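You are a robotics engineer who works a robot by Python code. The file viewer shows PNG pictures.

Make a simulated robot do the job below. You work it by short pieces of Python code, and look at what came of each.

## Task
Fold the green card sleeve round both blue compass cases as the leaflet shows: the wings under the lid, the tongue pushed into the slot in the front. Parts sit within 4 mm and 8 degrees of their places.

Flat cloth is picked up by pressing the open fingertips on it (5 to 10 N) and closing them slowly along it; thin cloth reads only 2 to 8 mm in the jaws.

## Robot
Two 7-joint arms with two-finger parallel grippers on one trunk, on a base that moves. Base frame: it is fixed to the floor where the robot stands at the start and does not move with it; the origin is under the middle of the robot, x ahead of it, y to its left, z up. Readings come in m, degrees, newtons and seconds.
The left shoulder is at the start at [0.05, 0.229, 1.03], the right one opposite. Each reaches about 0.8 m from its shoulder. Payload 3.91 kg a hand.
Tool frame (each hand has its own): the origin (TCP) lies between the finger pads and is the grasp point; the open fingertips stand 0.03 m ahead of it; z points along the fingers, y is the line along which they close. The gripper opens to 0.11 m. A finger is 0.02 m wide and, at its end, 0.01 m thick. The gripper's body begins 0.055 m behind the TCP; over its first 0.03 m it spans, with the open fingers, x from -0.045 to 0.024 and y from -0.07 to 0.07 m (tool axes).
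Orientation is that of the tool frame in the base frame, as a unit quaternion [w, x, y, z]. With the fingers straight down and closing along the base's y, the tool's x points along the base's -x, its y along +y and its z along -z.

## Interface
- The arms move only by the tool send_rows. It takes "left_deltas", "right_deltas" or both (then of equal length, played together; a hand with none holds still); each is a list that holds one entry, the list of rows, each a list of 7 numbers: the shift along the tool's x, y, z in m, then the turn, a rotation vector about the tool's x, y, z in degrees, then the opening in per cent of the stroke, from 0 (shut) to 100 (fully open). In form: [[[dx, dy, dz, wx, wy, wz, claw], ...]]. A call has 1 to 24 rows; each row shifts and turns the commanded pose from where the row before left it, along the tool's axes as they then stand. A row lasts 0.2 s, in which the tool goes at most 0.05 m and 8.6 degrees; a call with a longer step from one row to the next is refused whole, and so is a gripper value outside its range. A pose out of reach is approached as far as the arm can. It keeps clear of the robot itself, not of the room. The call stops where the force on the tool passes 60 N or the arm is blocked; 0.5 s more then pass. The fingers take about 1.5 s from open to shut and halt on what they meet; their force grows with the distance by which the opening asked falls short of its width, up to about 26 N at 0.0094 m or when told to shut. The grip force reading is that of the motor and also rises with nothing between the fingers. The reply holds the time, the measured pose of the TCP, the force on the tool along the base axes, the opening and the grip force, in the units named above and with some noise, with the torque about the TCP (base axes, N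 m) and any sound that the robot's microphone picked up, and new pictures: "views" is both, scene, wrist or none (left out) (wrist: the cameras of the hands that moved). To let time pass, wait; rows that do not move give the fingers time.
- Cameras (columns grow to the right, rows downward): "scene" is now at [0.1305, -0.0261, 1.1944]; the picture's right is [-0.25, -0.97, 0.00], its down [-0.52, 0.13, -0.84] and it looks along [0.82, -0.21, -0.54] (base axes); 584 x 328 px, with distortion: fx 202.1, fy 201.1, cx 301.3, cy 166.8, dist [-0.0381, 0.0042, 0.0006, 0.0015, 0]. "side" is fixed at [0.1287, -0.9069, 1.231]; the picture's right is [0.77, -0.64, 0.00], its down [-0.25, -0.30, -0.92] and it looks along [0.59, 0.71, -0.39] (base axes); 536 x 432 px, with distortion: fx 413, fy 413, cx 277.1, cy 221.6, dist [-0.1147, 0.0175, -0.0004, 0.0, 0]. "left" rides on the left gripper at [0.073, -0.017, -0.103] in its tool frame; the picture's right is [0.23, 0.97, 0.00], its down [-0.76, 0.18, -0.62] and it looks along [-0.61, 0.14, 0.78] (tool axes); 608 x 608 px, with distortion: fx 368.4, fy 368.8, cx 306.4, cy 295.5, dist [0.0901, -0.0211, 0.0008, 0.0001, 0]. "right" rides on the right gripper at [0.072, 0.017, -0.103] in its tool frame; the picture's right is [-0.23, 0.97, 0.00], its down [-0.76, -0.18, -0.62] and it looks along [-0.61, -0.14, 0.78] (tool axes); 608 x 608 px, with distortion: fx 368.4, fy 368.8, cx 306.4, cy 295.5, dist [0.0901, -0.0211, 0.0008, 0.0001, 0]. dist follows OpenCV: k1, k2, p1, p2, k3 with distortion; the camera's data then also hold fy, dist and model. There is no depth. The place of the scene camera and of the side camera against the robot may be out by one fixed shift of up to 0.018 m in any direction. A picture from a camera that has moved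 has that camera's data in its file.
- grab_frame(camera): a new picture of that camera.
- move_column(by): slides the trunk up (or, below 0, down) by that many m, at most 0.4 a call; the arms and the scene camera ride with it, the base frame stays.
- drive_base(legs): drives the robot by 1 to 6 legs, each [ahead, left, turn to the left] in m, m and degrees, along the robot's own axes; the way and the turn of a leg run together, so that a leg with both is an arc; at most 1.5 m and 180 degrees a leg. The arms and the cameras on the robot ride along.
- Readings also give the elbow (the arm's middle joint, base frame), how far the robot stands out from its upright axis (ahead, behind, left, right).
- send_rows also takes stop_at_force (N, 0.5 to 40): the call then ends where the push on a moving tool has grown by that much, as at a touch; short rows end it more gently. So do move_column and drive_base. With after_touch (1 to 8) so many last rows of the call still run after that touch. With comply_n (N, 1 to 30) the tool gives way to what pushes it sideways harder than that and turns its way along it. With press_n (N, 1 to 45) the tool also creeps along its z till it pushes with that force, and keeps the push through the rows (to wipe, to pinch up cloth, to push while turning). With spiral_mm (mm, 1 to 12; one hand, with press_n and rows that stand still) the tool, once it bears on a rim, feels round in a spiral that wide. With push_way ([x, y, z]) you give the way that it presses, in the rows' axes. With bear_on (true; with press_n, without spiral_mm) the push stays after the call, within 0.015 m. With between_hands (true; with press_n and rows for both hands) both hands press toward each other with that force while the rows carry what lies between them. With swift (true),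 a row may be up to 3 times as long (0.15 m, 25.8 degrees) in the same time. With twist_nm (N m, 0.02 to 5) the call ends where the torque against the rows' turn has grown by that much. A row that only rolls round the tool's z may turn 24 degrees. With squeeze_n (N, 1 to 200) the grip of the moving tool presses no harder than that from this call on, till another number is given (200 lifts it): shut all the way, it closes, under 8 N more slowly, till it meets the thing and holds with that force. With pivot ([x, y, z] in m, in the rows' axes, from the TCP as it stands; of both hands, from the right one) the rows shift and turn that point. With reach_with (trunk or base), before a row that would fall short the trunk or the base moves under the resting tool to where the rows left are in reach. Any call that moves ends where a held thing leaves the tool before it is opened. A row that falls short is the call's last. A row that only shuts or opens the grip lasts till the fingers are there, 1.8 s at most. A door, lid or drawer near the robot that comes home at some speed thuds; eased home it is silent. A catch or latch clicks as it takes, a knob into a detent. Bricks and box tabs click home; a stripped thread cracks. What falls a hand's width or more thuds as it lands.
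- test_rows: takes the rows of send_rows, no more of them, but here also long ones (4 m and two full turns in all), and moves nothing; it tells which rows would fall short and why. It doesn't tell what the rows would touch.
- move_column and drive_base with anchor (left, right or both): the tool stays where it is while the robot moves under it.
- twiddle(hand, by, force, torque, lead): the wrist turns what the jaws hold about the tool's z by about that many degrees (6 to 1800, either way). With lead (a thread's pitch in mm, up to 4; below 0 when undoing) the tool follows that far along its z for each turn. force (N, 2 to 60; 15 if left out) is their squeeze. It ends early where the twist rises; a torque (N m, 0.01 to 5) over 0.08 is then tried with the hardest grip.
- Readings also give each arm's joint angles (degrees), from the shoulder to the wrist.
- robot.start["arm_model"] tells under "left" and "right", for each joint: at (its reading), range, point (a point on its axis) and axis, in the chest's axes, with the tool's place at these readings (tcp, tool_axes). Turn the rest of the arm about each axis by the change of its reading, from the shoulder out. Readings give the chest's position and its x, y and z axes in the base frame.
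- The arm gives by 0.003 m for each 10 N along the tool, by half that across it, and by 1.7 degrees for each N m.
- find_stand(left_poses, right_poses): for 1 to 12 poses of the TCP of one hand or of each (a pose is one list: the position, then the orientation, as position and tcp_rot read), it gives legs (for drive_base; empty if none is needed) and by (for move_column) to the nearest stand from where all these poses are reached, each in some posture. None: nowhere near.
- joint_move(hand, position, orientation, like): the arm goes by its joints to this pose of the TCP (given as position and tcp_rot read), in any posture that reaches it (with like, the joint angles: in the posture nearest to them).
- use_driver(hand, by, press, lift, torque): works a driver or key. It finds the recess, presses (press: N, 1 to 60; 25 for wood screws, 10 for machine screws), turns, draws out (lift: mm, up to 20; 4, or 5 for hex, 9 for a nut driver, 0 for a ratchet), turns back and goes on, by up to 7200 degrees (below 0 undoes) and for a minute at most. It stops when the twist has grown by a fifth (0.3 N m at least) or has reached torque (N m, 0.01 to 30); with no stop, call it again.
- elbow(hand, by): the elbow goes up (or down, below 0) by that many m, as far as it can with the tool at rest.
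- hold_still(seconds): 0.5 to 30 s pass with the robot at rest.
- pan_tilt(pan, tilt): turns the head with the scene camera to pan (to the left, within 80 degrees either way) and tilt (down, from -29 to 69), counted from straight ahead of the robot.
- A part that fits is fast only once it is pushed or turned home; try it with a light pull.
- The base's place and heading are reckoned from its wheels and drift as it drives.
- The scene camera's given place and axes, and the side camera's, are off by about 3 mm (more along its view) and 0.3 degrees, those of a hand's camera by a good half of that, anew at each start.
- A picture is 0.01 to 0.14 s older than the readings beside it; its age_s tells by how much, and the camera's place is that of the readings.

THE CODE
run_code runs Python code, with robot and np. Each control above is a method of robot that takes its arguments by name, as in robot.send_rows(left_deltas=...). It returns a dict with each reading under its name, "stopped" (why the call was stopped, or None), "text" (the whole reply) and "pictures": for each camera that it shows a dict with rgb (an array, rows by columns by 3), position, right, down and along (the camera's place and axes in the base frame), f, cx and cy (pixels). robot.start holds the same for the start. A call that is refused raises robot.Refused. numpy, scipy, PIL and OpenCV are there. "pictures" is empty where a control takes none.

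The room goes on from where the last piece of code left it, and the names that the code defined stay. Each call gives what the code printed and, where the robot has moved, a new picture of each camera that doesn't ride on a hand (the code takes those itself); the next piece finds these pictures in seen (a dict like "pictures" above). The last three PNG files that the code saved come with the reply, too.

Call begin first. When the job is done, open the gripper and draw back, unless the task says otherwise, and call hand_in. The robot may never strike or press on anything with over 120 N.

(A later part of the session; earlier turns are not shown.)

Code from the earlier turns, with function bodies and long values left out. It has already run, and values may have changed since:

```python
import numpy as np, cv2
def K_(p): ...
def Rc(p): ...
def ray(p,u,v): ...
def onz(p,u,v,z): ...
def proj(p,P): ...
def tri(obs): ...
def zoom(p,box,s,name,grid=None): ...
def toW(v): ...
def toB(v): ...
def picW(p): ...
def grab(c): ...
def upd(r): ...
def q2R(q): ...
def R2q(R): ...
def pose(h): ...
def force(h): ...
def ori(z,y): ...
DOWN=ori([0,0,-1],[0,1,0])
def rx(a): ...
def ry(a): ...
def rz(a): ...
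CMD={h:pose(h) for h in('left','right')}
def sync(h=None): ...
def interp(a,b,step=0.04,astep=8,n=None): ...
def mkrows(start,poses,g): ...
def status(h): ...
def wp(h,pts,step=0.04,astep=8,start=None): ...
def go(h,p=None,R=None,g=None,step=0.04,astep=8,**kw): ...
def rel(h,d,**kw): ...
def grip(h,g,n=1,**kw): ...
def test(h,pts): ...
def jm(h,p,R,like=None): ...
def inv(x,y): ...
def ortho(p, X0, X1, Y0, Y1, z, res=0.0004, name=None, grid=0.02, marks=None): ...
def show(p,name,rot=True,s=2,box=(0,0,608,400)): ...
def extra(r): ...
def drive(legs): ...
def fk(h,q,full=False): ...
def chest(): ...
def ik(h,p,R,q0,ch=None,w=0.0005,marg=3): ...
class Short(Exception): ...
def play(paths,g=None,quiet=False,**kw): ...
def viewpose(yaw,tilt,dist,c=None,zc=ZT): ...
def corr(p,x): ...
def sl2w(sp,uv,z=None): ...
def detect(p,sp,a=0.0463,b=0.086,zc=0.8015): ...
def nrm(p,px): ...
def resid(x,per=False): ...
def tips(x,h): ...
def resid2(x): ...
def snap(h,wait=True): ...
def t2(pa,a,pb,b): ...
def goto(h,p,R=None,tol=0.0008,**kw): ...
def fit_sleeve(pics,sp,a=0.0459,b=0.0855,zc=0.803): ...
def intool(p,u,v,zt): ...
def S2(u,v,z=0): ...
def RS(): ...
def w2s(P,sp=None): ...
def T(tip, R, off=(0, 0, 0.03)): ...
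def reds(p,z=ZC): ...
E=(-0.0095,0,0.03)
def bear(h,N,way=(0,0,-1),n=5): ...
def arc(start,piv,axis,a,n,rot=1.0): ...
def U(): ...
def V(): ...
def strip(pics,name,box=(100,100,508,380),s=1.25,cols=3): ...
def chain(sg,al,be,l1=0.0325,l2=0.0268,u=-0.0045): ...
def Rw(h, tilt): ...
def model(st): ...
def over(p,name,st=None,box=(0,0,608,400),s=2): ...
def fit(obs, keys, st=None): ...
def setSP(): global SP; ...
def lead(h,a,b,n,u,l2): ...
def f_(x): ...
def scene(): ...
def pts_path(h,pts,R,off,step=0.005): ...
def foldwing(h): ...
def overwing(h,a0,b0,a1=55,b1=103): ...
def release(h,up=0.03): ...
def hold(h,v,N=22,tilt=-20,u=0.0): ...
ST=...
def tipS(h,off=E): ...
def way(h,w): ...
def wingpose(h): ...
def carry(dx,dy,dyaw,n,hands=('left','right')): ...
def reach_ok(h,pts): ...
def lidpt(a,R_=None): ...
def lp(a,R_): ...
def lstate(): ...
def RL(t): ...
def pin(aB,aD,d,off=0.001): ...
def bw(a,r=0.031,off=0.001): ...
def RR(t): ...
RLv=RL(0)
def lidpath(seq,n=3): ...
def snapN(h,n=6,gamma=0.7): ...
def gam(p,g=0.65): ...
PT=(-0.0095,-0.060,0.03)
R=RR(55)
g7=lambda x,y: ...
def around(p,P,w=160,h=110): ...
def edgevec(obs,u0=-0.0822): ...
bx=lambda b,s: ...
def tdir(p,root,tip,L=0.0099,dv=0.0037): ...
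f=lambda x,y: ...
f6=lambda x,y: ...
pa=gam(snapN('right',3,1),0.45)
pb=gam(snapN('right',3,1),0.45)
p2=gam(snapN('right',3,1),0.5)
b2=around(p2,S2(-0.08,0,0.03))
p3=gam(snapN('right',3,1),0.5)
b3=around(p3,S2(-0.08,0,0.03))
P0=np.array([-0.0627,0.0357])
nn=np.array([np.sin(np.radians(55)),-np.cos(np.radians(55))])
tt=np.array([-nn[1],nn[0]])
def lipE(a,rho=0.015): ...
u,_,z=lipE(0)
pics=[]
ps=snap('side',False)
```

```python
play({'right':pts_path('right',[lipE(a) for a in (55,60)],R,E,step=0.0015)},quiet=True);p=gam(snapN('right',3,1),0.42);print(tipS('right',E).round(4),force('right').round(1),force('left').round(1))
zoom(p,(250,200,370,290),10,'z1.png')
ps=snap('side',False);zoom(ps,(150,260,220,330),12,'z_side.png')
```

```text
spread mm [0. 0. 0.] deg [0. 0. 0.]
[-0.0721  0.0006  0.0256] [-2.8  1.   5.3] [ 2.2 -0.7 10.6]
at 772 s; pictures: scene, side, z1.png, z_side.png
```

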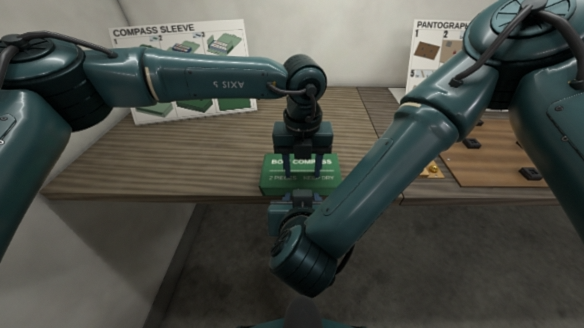

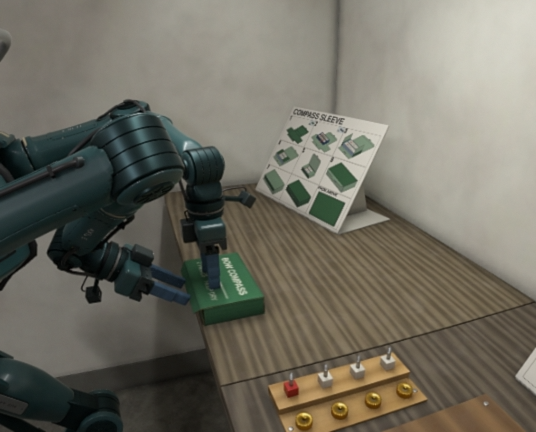

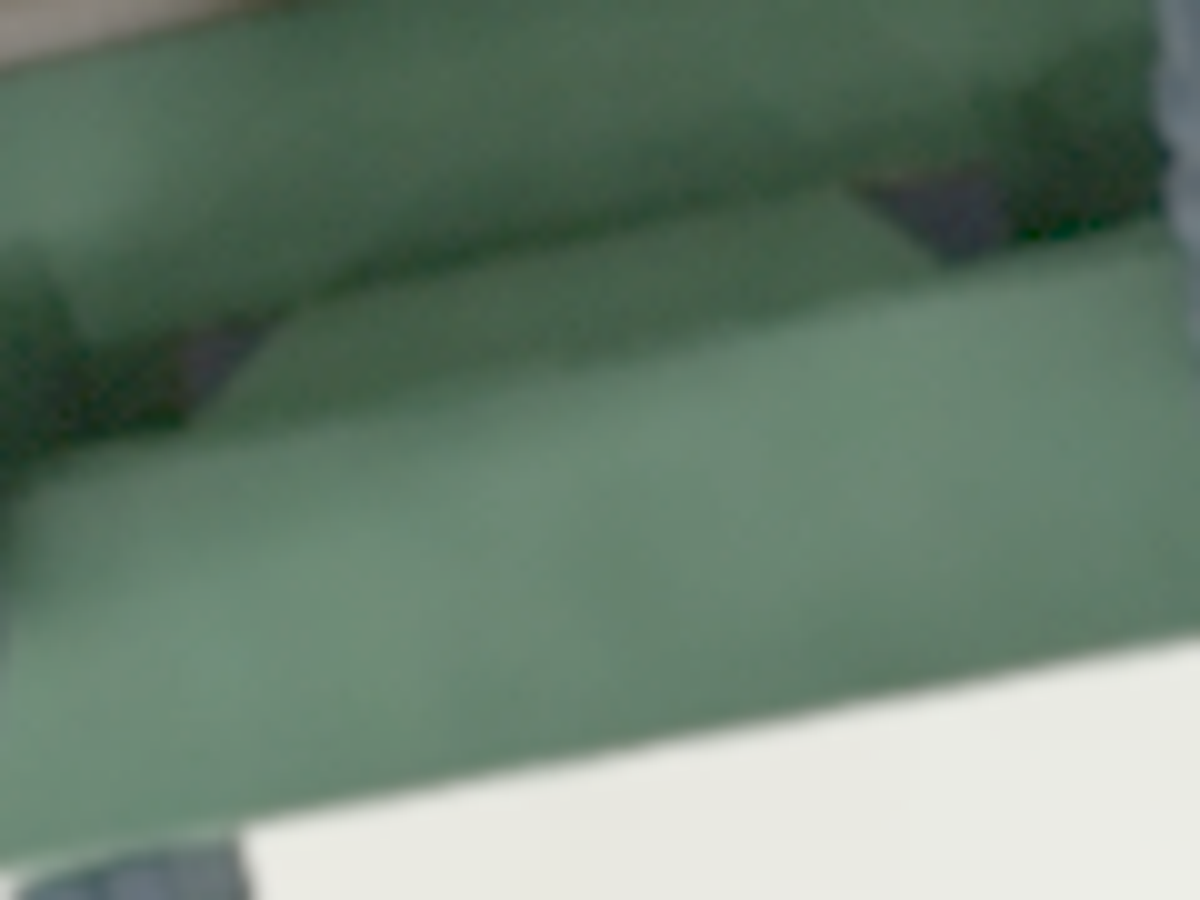

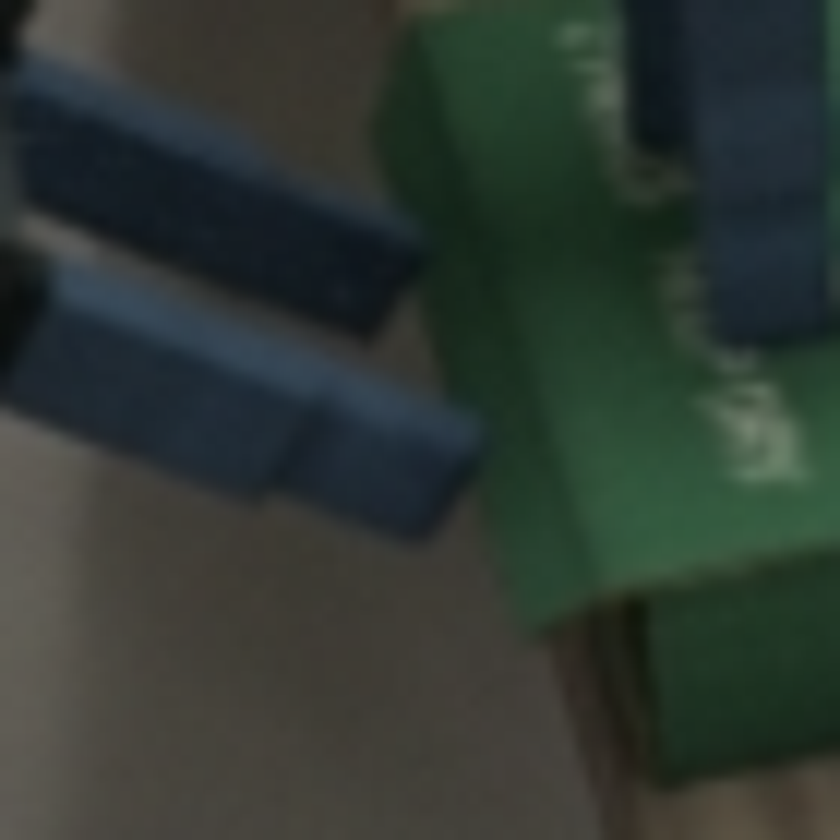

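```python
pics=[]
for u,z in [(-0.068,0.0215),(-0.0655,0.021)]:
    r=play({'right':pts_path('right',[(u,0,z)],R,E,step=0.001)},quiet=True);pics.append(gam(snapN('right',3,1),0.42));print(tipS('right',E).round(4),force('right').round(1),force('left').round(1))
strip(pics,'sR.png',box=(250,200,380,290),s=9,cols=1)
ps=snap('side',False);zoom(ps,(150,260,220,330),12,'z_side.png')
```

```text
spread mm [0. 0. 0.] deg [0. 0. 0.]
[-0.0705  0.0002  0.0232] [-6.1 -0.7  7.4] [ 2.9  0.5 12.7]
spread mm [0. 0. 0.] deg [0. 0. 0.]
[-0.0687 -0.0004  0.0233] [-5.6  0.6  6.8] [ 3.9  0.2 13.1]
at 775 s; pictures: scene, side, sR.png, z_side.png
```

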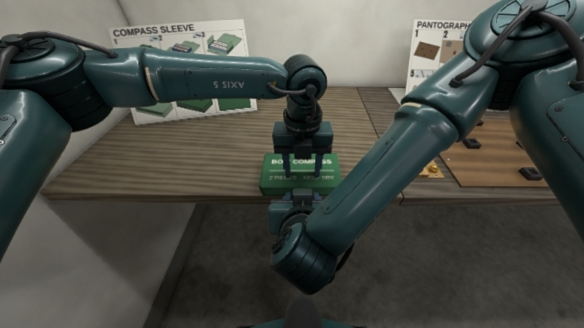

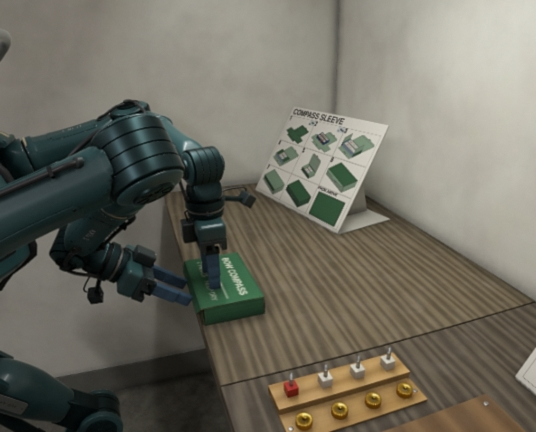

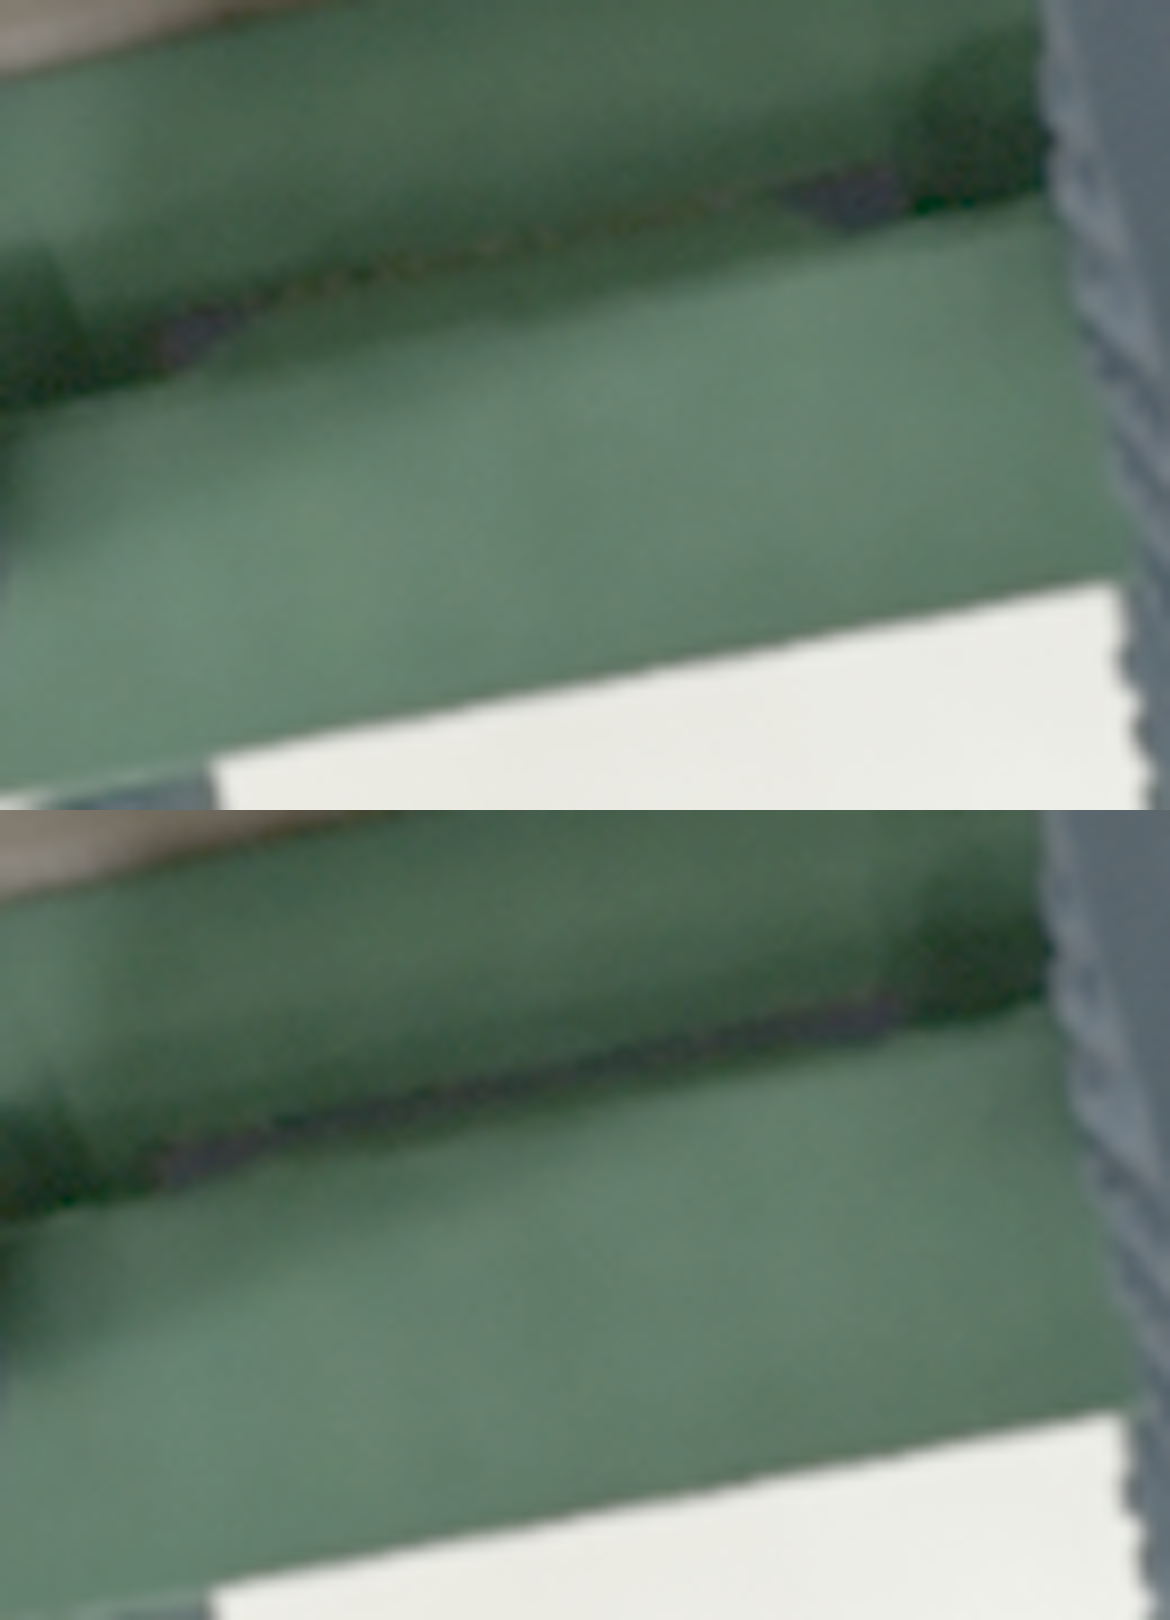

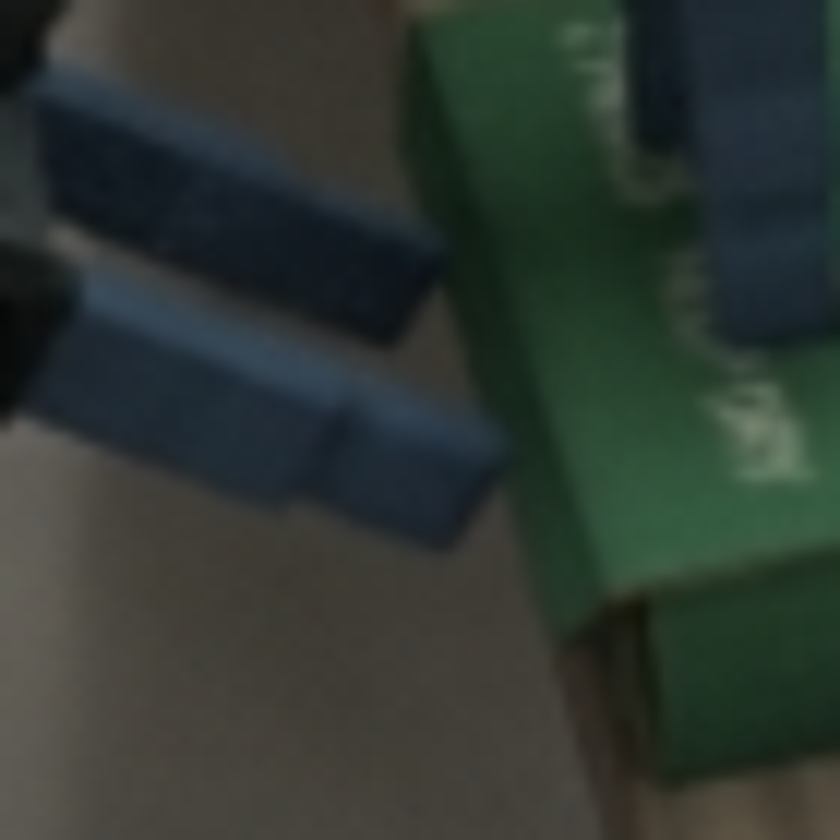

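```python
sync('left');bear('left',19,n=4)
pics=[]
for u,z in [(-0.063,0.0215),(-0.0605,0.0215),(-0.058,0.0215)]:
    r=play({'right':pts_path('right',[(u,0,z)],R,E,step=0.001)},quiet=True);pics.append(gam(snapN('right',2,1),0.42));print(tipS('right',E).round(4),force('right').round(1),force('left').round(1))
    if force('right')[0]<-12: break
print(r['text'][-600:])
strip(pics,'sR.png',box=(250,200,380,290),s=4.5,cols=2)
ps=snap('side',False);zoom(ps,(150,260,220,330),12,'z_side.png')
```

```text
left p [ 0.5544 -0.1305  0.866 ] z [ 0.011 -0.002 -1.   ] y [ 0.006 -1.     0.002] F [ 2.6  1.5 18.4] w 0.0549 gf 0.0 err mm [ 0.1 -0.1 -0.1] deg 0.0
spread mm [0. 0. 0.] deg [0. 0. 0.]
[-0.0669  0.0005  0.0229] [-6.5 -2.   4.5] [ 3.   0.7 18.9]
   >> heard: click
spread mm [0. 0. 0.] deg [0. 0. 0.]
[-0.0657  0.0012  0.0214] [-9.6 -1.9  2.3] [ 3.4  1.3 17.6]
spread mm [0. 0. 0.] deg [0. 0. 0.]
[-0.0634 -0.0005  0.022 ] [-10.1   0.9   3.3] [ 4.6 -0.5 18. ]
8, 0.875, -0.079]
right_wrist_force: [-9.8, 4.4, 2.4]
right_torque: [0.06, 0.0, 0.06]
right_grip_width: 0.0499
right_gripper_force: 0.0
right_joint angles: [110.4, -0.1, -122.2, 128.3, -135.7, 89.9, -41.5]
right_elbow: [0.3025, -0.4729, 1.126]
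right joints allow a turn about the tool's z of: [250.0, -100.0]
trunk travel left (down, up): [-0.248, 0.255]
robot x, y, heading: [0.0538, -0.1553, -20.7]
stands out: [0.55, 0.295, 0.34, 0.295]
chest position: [0.0512, -0.1563, 1.0259]
chest axes: [[0.9369, -0.3497, 0.0021], [0.3497, 0.9369, -0.0001], [-0.0019, 0.0008, 1.0]]
head pan, tilt: [0.1, 45.0]
at 779 s; pictures: scene, side, sR.png, z_side.png
```

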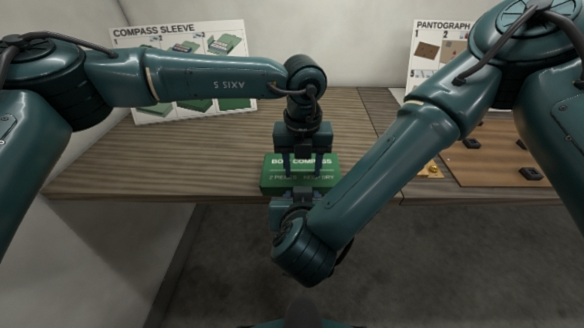

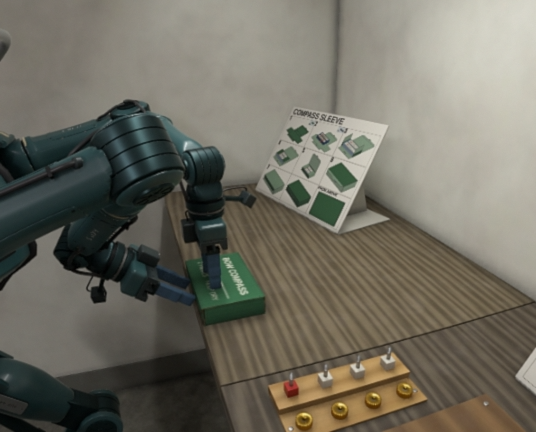

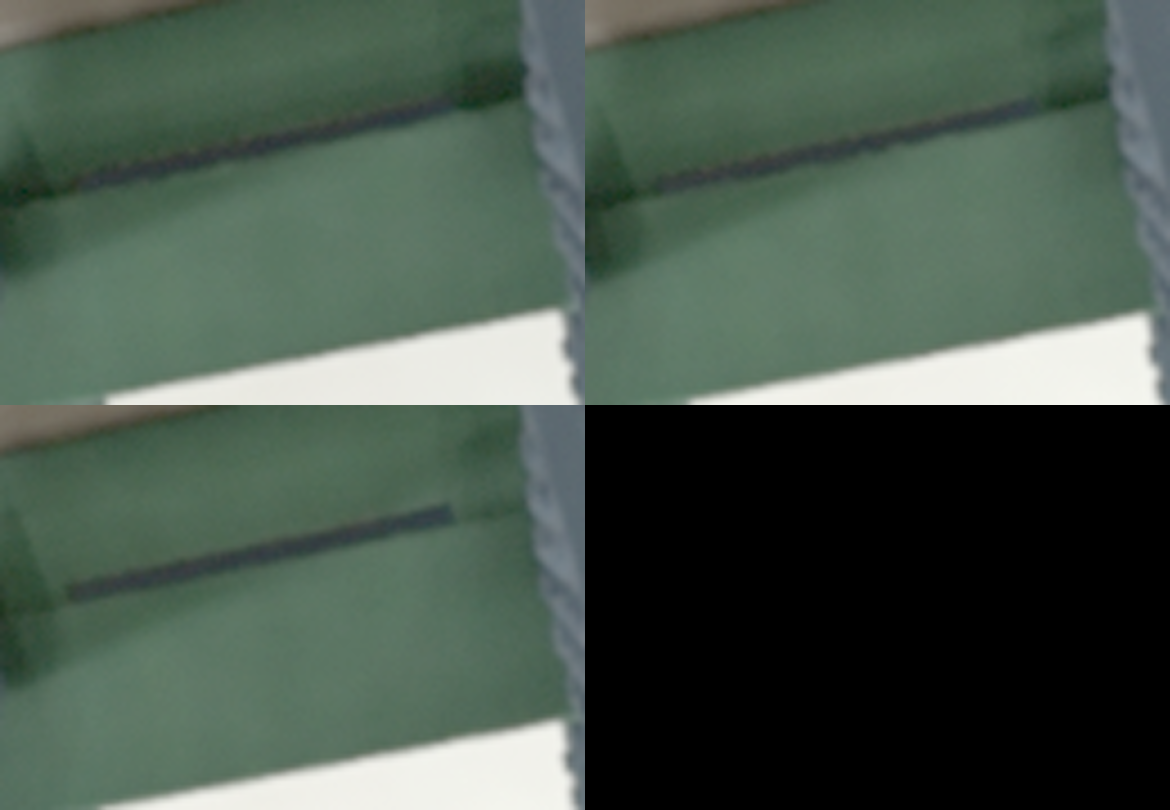

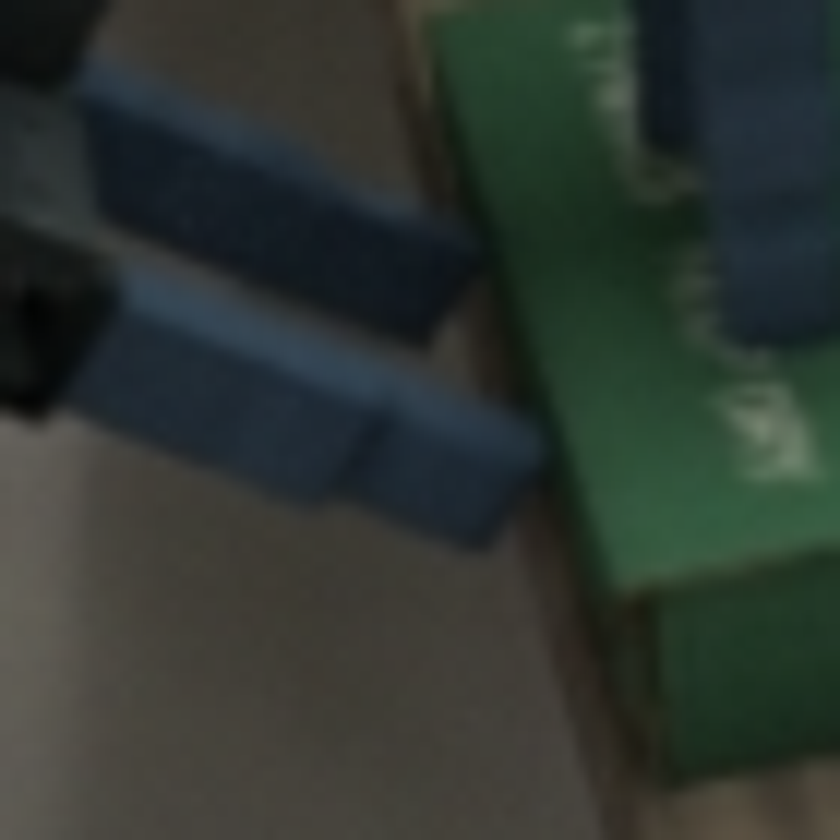

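```python
r=play({'right':pts_path('right',[(-0.056,0,0.0205)],R,E,step=0.001)},quiet=True);pa=gam(snapN('right',2,1),0.45);print(tipS('right',E).round(4),force('right').round(1),force('left').round(1))
ps0=snap('side',False)
play({'right':pts_path('right',[(-0.064,0,0.021),(-0.072,0,0.022)],R,E,step=0.0015)},quiet=True)
play({'right':pts_path('right',[(-0.10,0,0.03)],R,E,step=0.006)},g={'right':100});pb=gam(snapN('right',2,1),0.5)
ps=snap('side',False);strip([ps0,ps],'z_side.png',box=(165,260,225,330),s=10,cols=2)
ST.update(aP=90);over(pb,'o_right.png',ST,box=(100,120,560,340),s=2.6)
pl=gam(snap('left',False),0.8);over(pl,'o_left.png',ST)
```

```text
spread mm [0. 0. 0.] deg [0. 0. 0.]
[-0.0621  0.0008  0.0221] [-12.5  -0.9   5.5] [ 8.   0.9 19. ]
right p [ 0.4515 -0.1293  0.8397] z [ 0.819 -0.002 -0.574] y [ 0.001  1.    -0.001] F [ 1.2 -0.6 -0.3] w 0.1098 gf 0.1 err mm [0.  0.  0.7] deg 0.2
spread mm [0. 0. 0.] deg [0. 0. 0.]
at 785 s; pictures: scene, side, z_side.png, o_right.png, o_left.png
```

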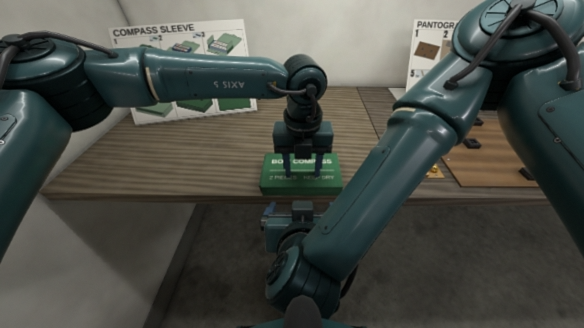

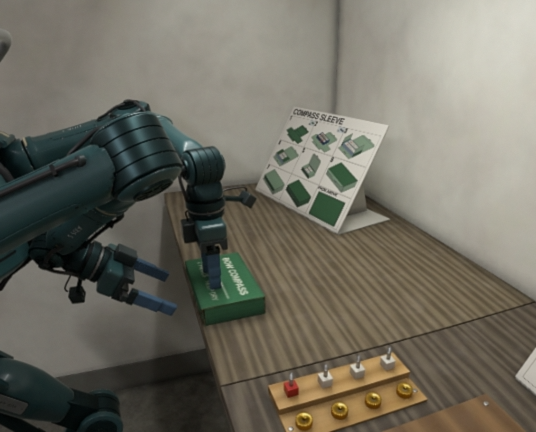

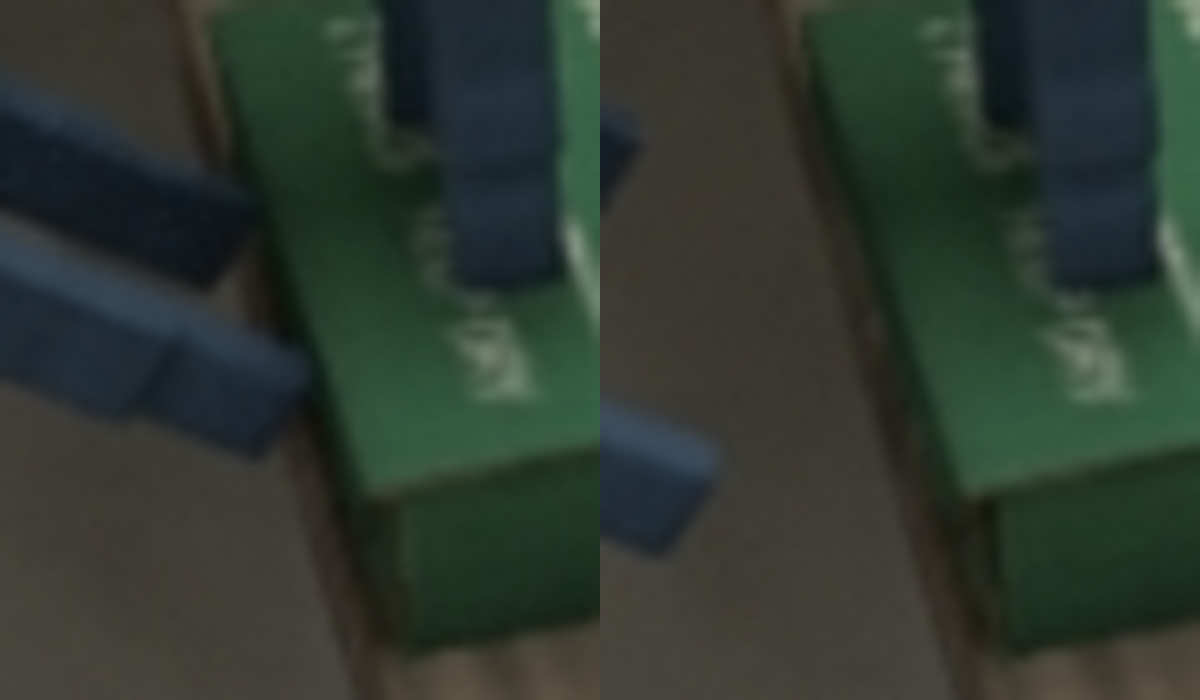

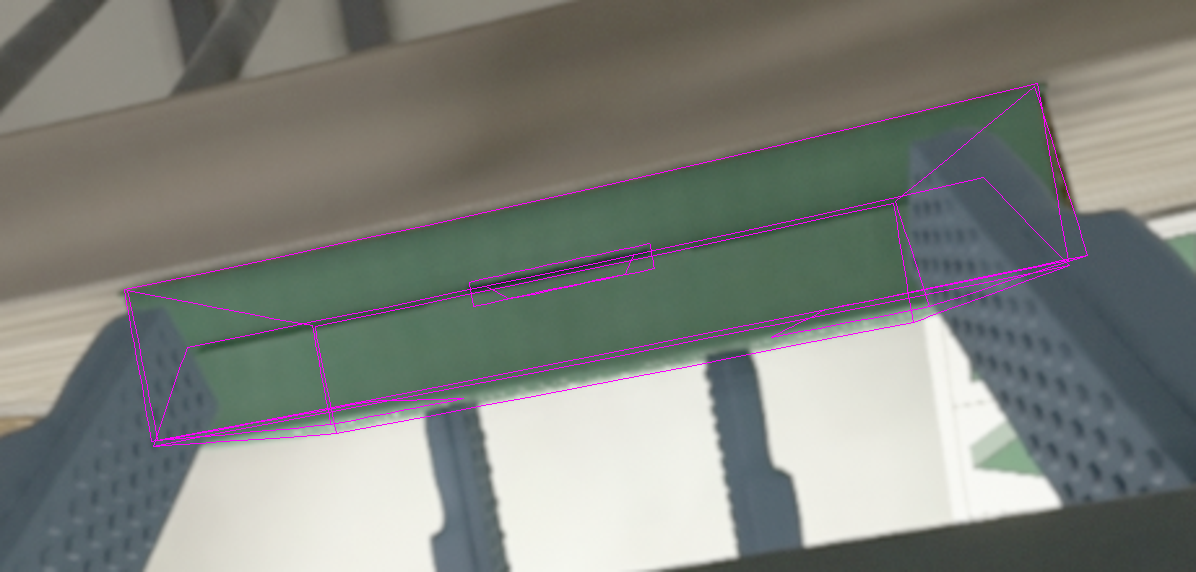

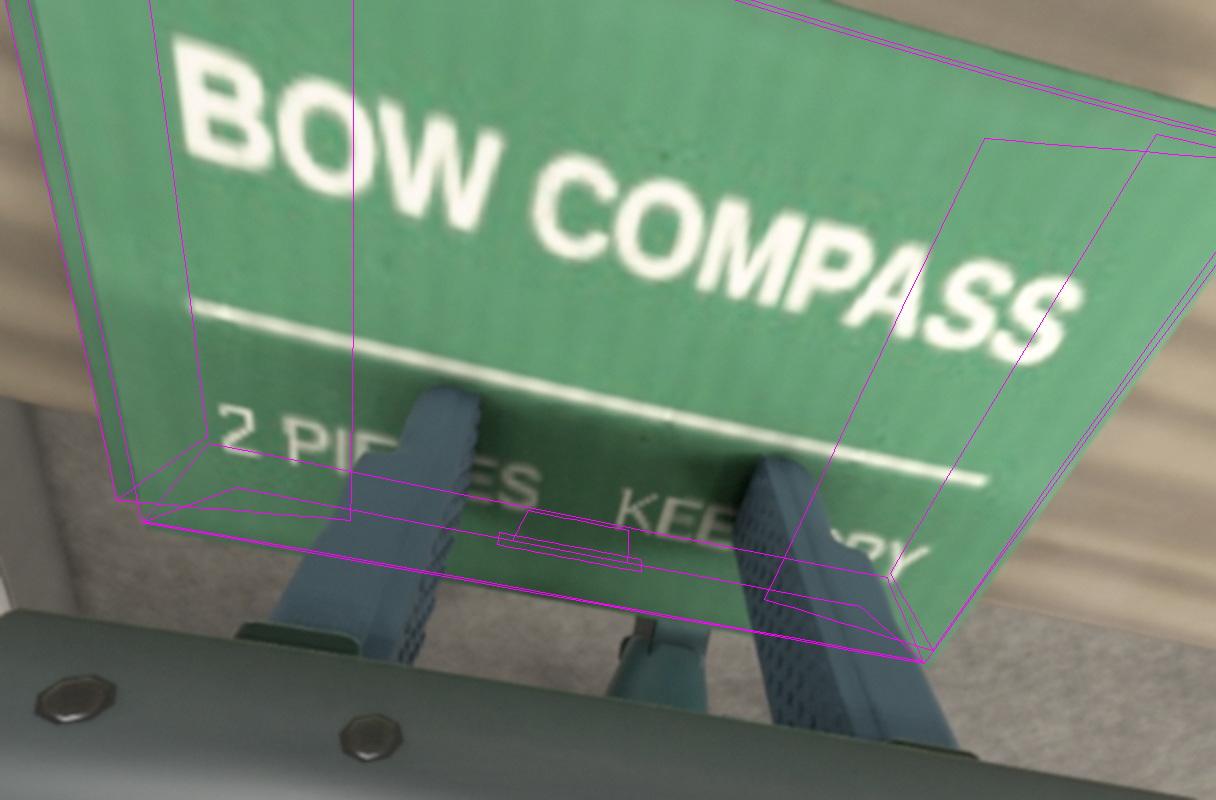

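```python
sync('left');rel('left',[0,0,0.016],step=0.0015,quiet=True);sync('left')
go('left',T(S2(-0.02,0,0.12),RLv,E),RLv,g=100,step=0.015)
upd(robot.hold_still(seconds=3))
go('right',T(S2(-0.10,0,0.04),R,E),R,g=20,step=0.01,quiet=True);grip('right',20,3,quiet=True)
pb=gam(snap('right'),0.55);pl=gam(snap('left',False),0.8);ps=snap('side',False)
over(pb,'o_right.png',ST,box=(100,120,560,340),s=2.6);over(pl,'o_left.png',ST);zoom(ps,(170,235,290,335),9,'z_side.png')
```

```text
left p [ 0.5709 -0.1307  0.9503] z [-0.006 -0.003 -1.   ] y [ 0.004 -1.     0.003] F [ 0.2  0.2 -0.5] w 0.11 gf 0.0 err mm [-0.  -1.7  0.7] deg 0.4
at 795 s; pictures: scene, side, o_right.png, o_left.png, z_side.png
```

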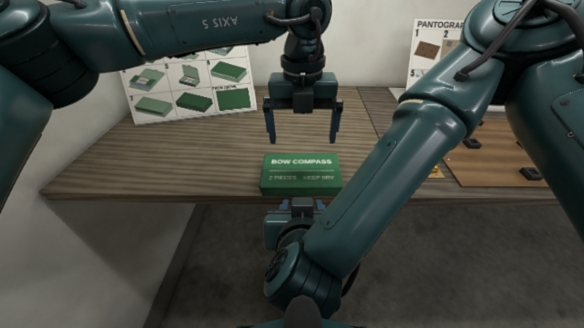

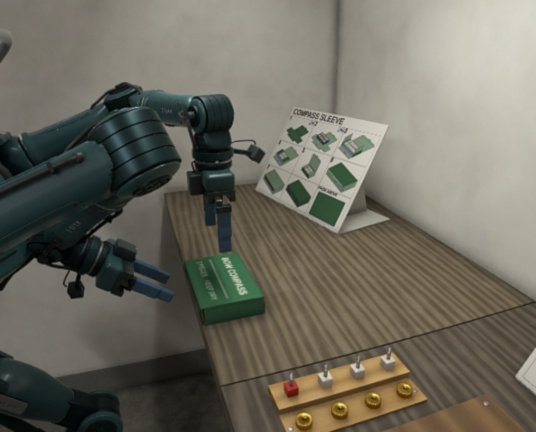

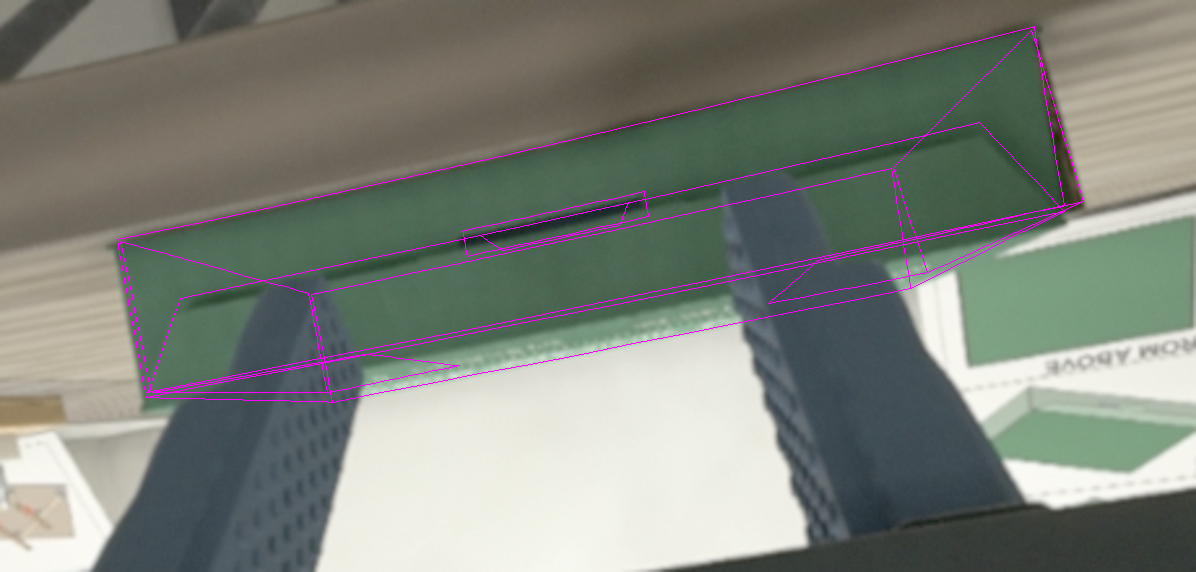

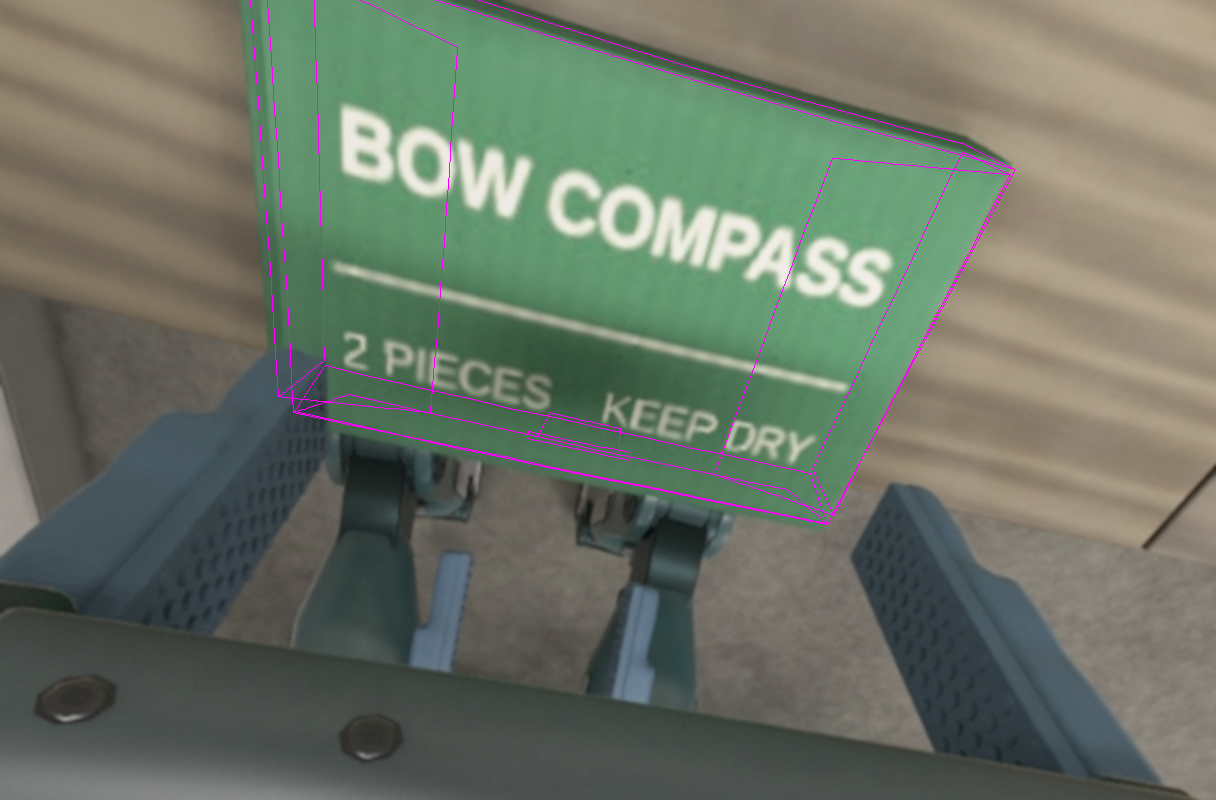

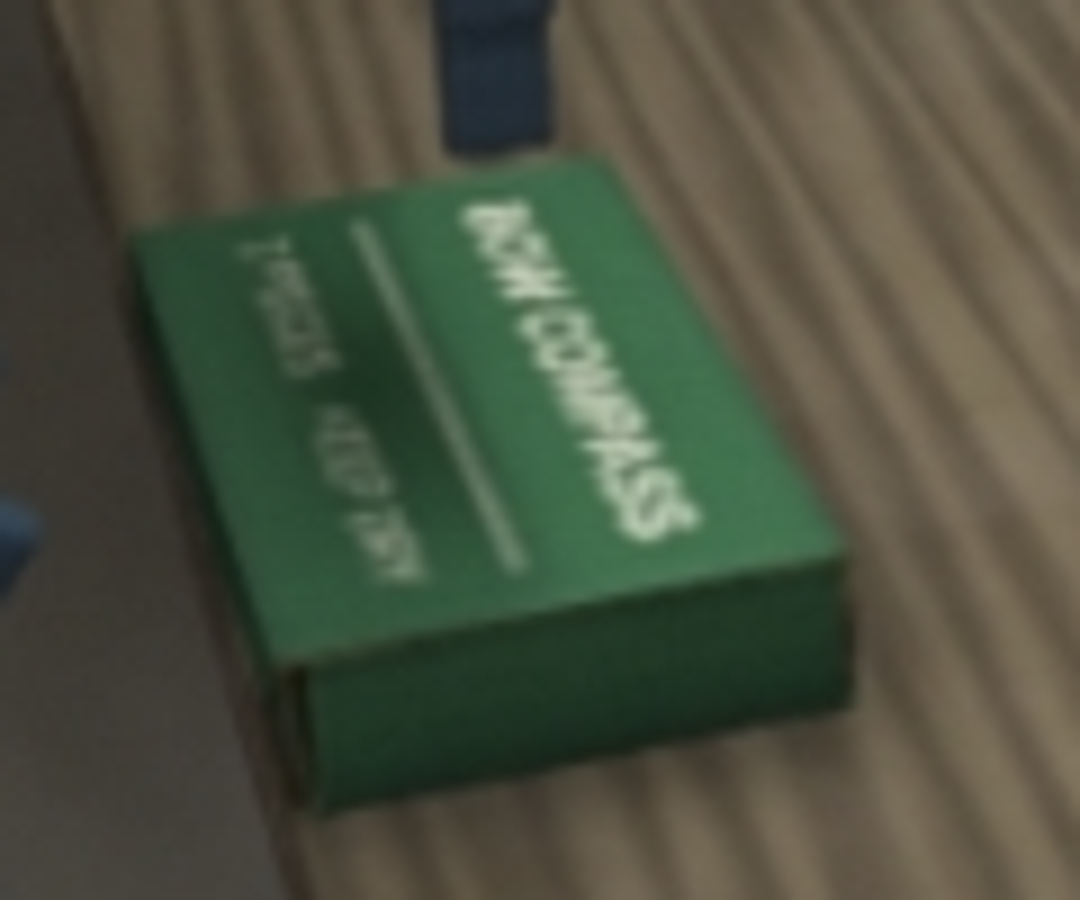

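```python
RY=RS()@rz(270)@DOWN
pts=[(S2(0.03,0.10,0.16),RS()@rz(225)@DOWN),(S2(0.055,0.14,0.15),RY)]
if reach_ok('left',pts): play({'left':wp('left',pts,step=0.02,astep=8)},g={'left':65})
R=RR(40)
go('right',T(S2(-0.08,0,0.026),R,E),R,g=90,step=0.01,astep=5,quiet=True)
goto('right',T(S2(-0.07,0,0.024),R,E),R,step=0.005);print(tipS('right',E))
def smooth(h,d,n):
    p,R_=CMD[h];ts=np.linspace(0,1,n+1)[1:];ts=ts*ts*(3-2*ts)
    return [(p+np.array(d,float)*t,R_) for t in ts]
play({'right':smooth('right',[0.008,0,0],6)},quiet=True)
play({'right':smooth('right',[0.06,0,0],20)});print(tipS('right',E))
ST['x']+=0.061;setSP()
rel('right',[-0.03,0,0.01],step=0.005)
pb=gam(snap('right'),0.6);pl=gam(snap('left',False),0.8)
over(pb,'o_right.png',ST);over(pl,'o_left.png',ST)
```

```text
every row is in reach
left p [0.6351 0.012  0.9513] z [ 0.002 -0.001 -1.   ] y [1.    0.002 0.002] F [ 0.2 -0.7 -0.4] w 0.0717 gf 0.0 err mm [-1.   0.8  1.7] deg 0.1
right p [ 0.4856 -0.129   0.8398] z [ 0.648  0.004 -0.762] y [-0.005  1.     0.001] F [ 0.7 -0.2 -0.4] w 0.0992 gf 0.0 err mm [ 0.7  0.2 -0.7] deg 0.4
[-0.0692  0.0003  0.0235]
right p [ 0.5526 -0.1297  0.8395] z [ 0.648  0.004 -0.762] y [-0.005  1.     0.001] F [-1.4 -0.6  0.2] w 0.0992 gf 0.1 err mm [-0.3 -0.4 -1. ] deg 0.4
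[-0.0022 -0.0005  0.0232]
right p [ 0.5217 -0.1297  0.8512] z [ 0.648  0.004 -0.762] y [-0.005  1.     0.001] F [ 1.3 -0.3  0.8] w 0.0992 gf 0.1 err mm [-1.2 -0.5  0.7] deg 0.4
at 811 s; pictures: scene, side, o_right.png, o_left.png
```

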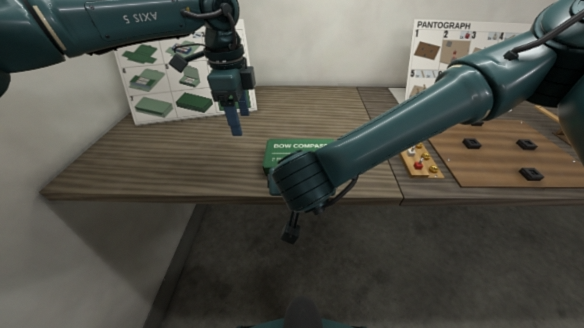

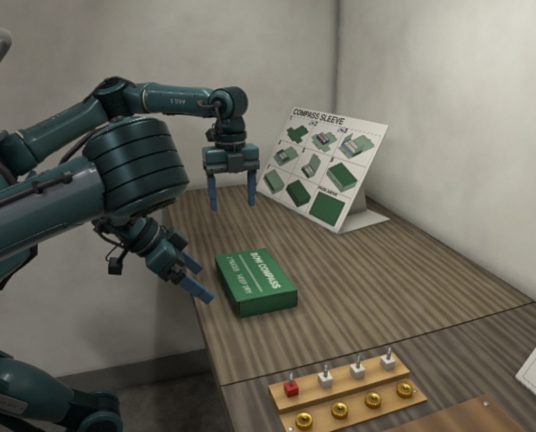

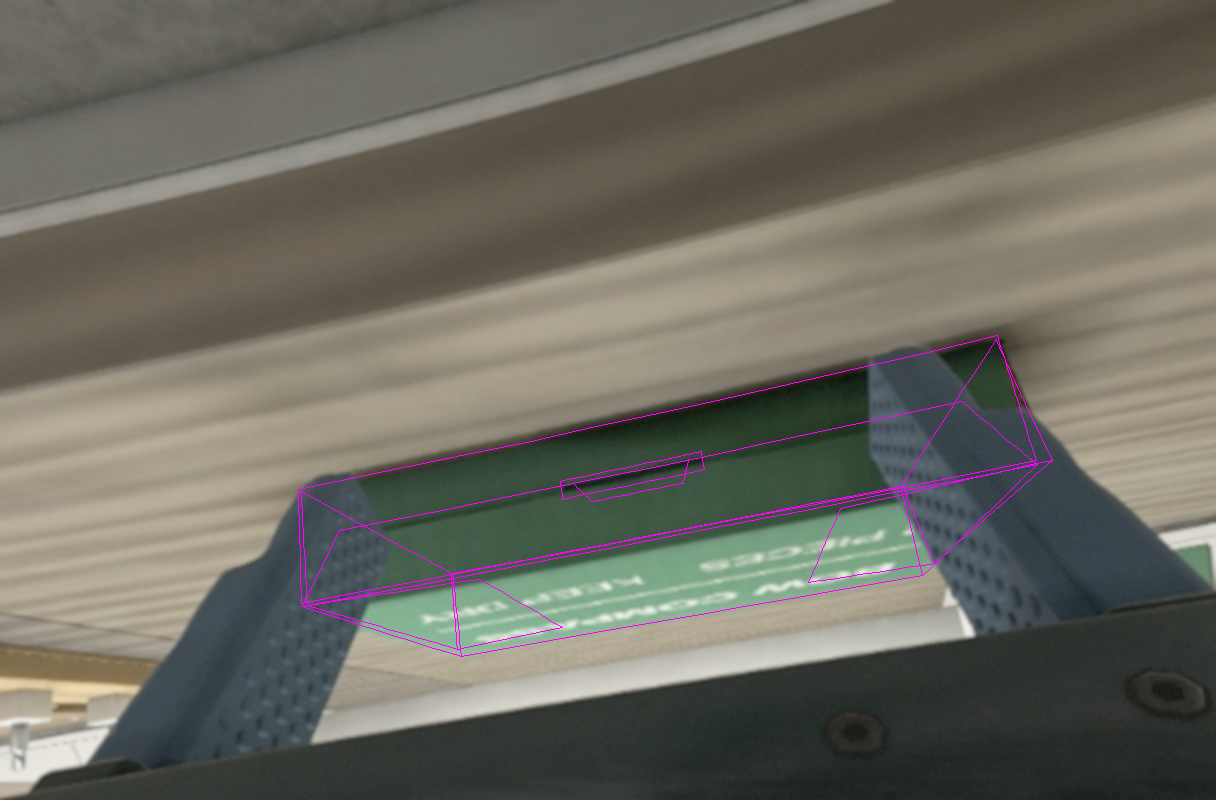

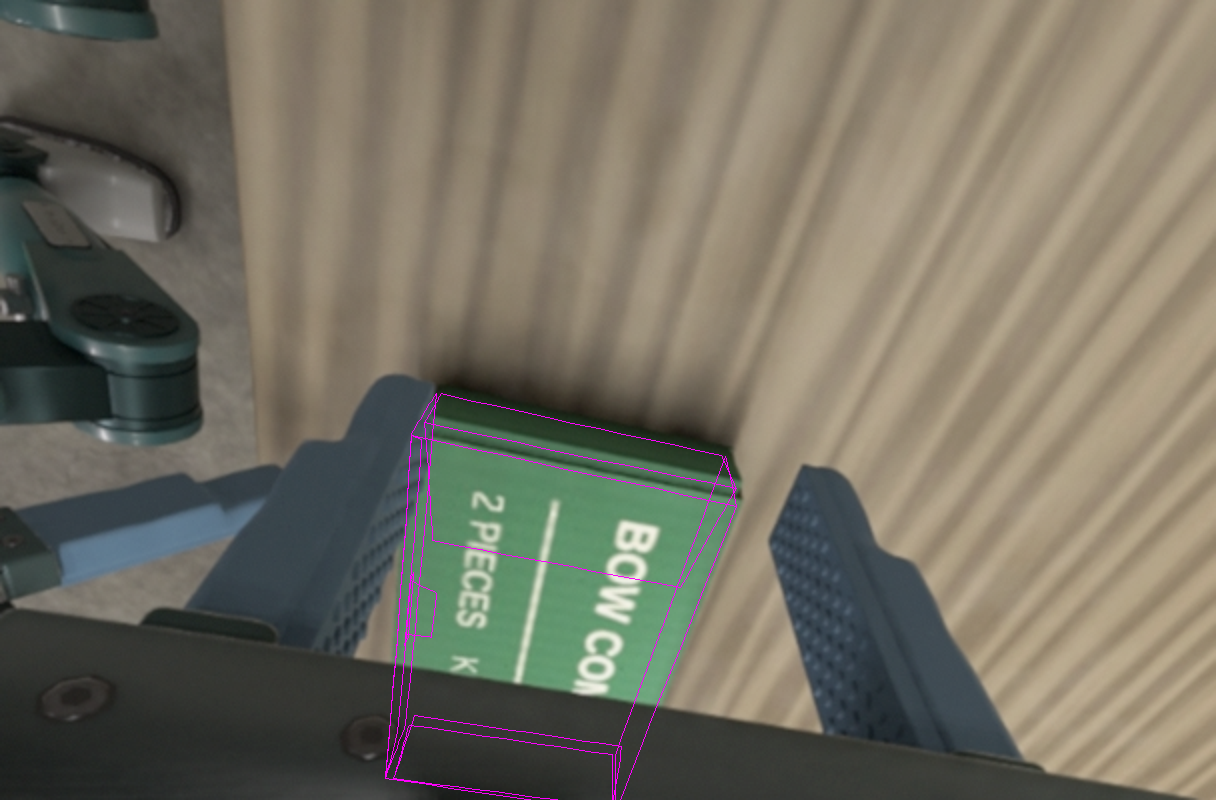

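```python
ST['x']+=0.001;setSP()
rel('right',[-0.03,0,0.01],step=0.01,quiet=True)
RY=RS()@rz(270)@DOWN
go('left',T(S2(-0.005,0.115,0.06),RY,E),RY,step=0.015,quiet=True)
goto('left',T(S2(-0.005,0.106,0.022),RY,E),RY,step=0.008);print(tipS('left',E))
p0=gam(snap('left'),0.7)
play({'left':smooth('left',[0,-0.017,0],10)});p1=gam(snap('left'),0.7)
play({'left':smooth('left',[0,-0.060,0],22)});p2=gam(snap('left'),0.7);print(tipS('left',E))
dv=tipS('left',E)[1]-0.092;ST['y']+=dv;setSP();print(ST['x'],ST['y'])
rel('left',[0,0.03,0.0],step=0.004,quiet=True);rel('left',[0,-0.03,0.10],step=0.015,quiet=True)
pl=gam(snap('left'),0.8);over(pl,'o_left.png',dict(ST,aL=90,bL=90))
strip([p0,p1,p2,pl],'sL.png',box=(130,140,480,360),s=1.7,cols=2)
```

```text
left p [ 0.6395 -0.014   0.8512] z [ 0.003  0.001 -1.   ] y [1.    0.001 0.003] F [-0.   0.1  0.3] w 0.0717 gf 0.1 err mm [ 1.3 -0.5 -0.4] deg 0.2
[-0.0036  0.1055  0.0216]
left p [ 0.6388 -0.0303  0.851 ] z [ 0.  0. -1.] y [1.    0.004 0.   ] F [ 1.   0.8 -0.2] w 0.0717 gf 0.1 err mm [ 0.6  0.2 -0.6] deg 0.1
left p [ 0.6384 -0.0913  0.8497] z [ 0.  0. -1.] y [1.    0.004 0.   ] F [0.2 0.5 0.3] w 0.0717 gf 0.0 err mm [ 0.2 -0.8 -1.9] deg 0.1
[-0.005   0.0282  0.0201]
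0.6434573010734707 -0.19283019047721306
at 829 s; pictures: scene, side, o_left.png, sL.png
```

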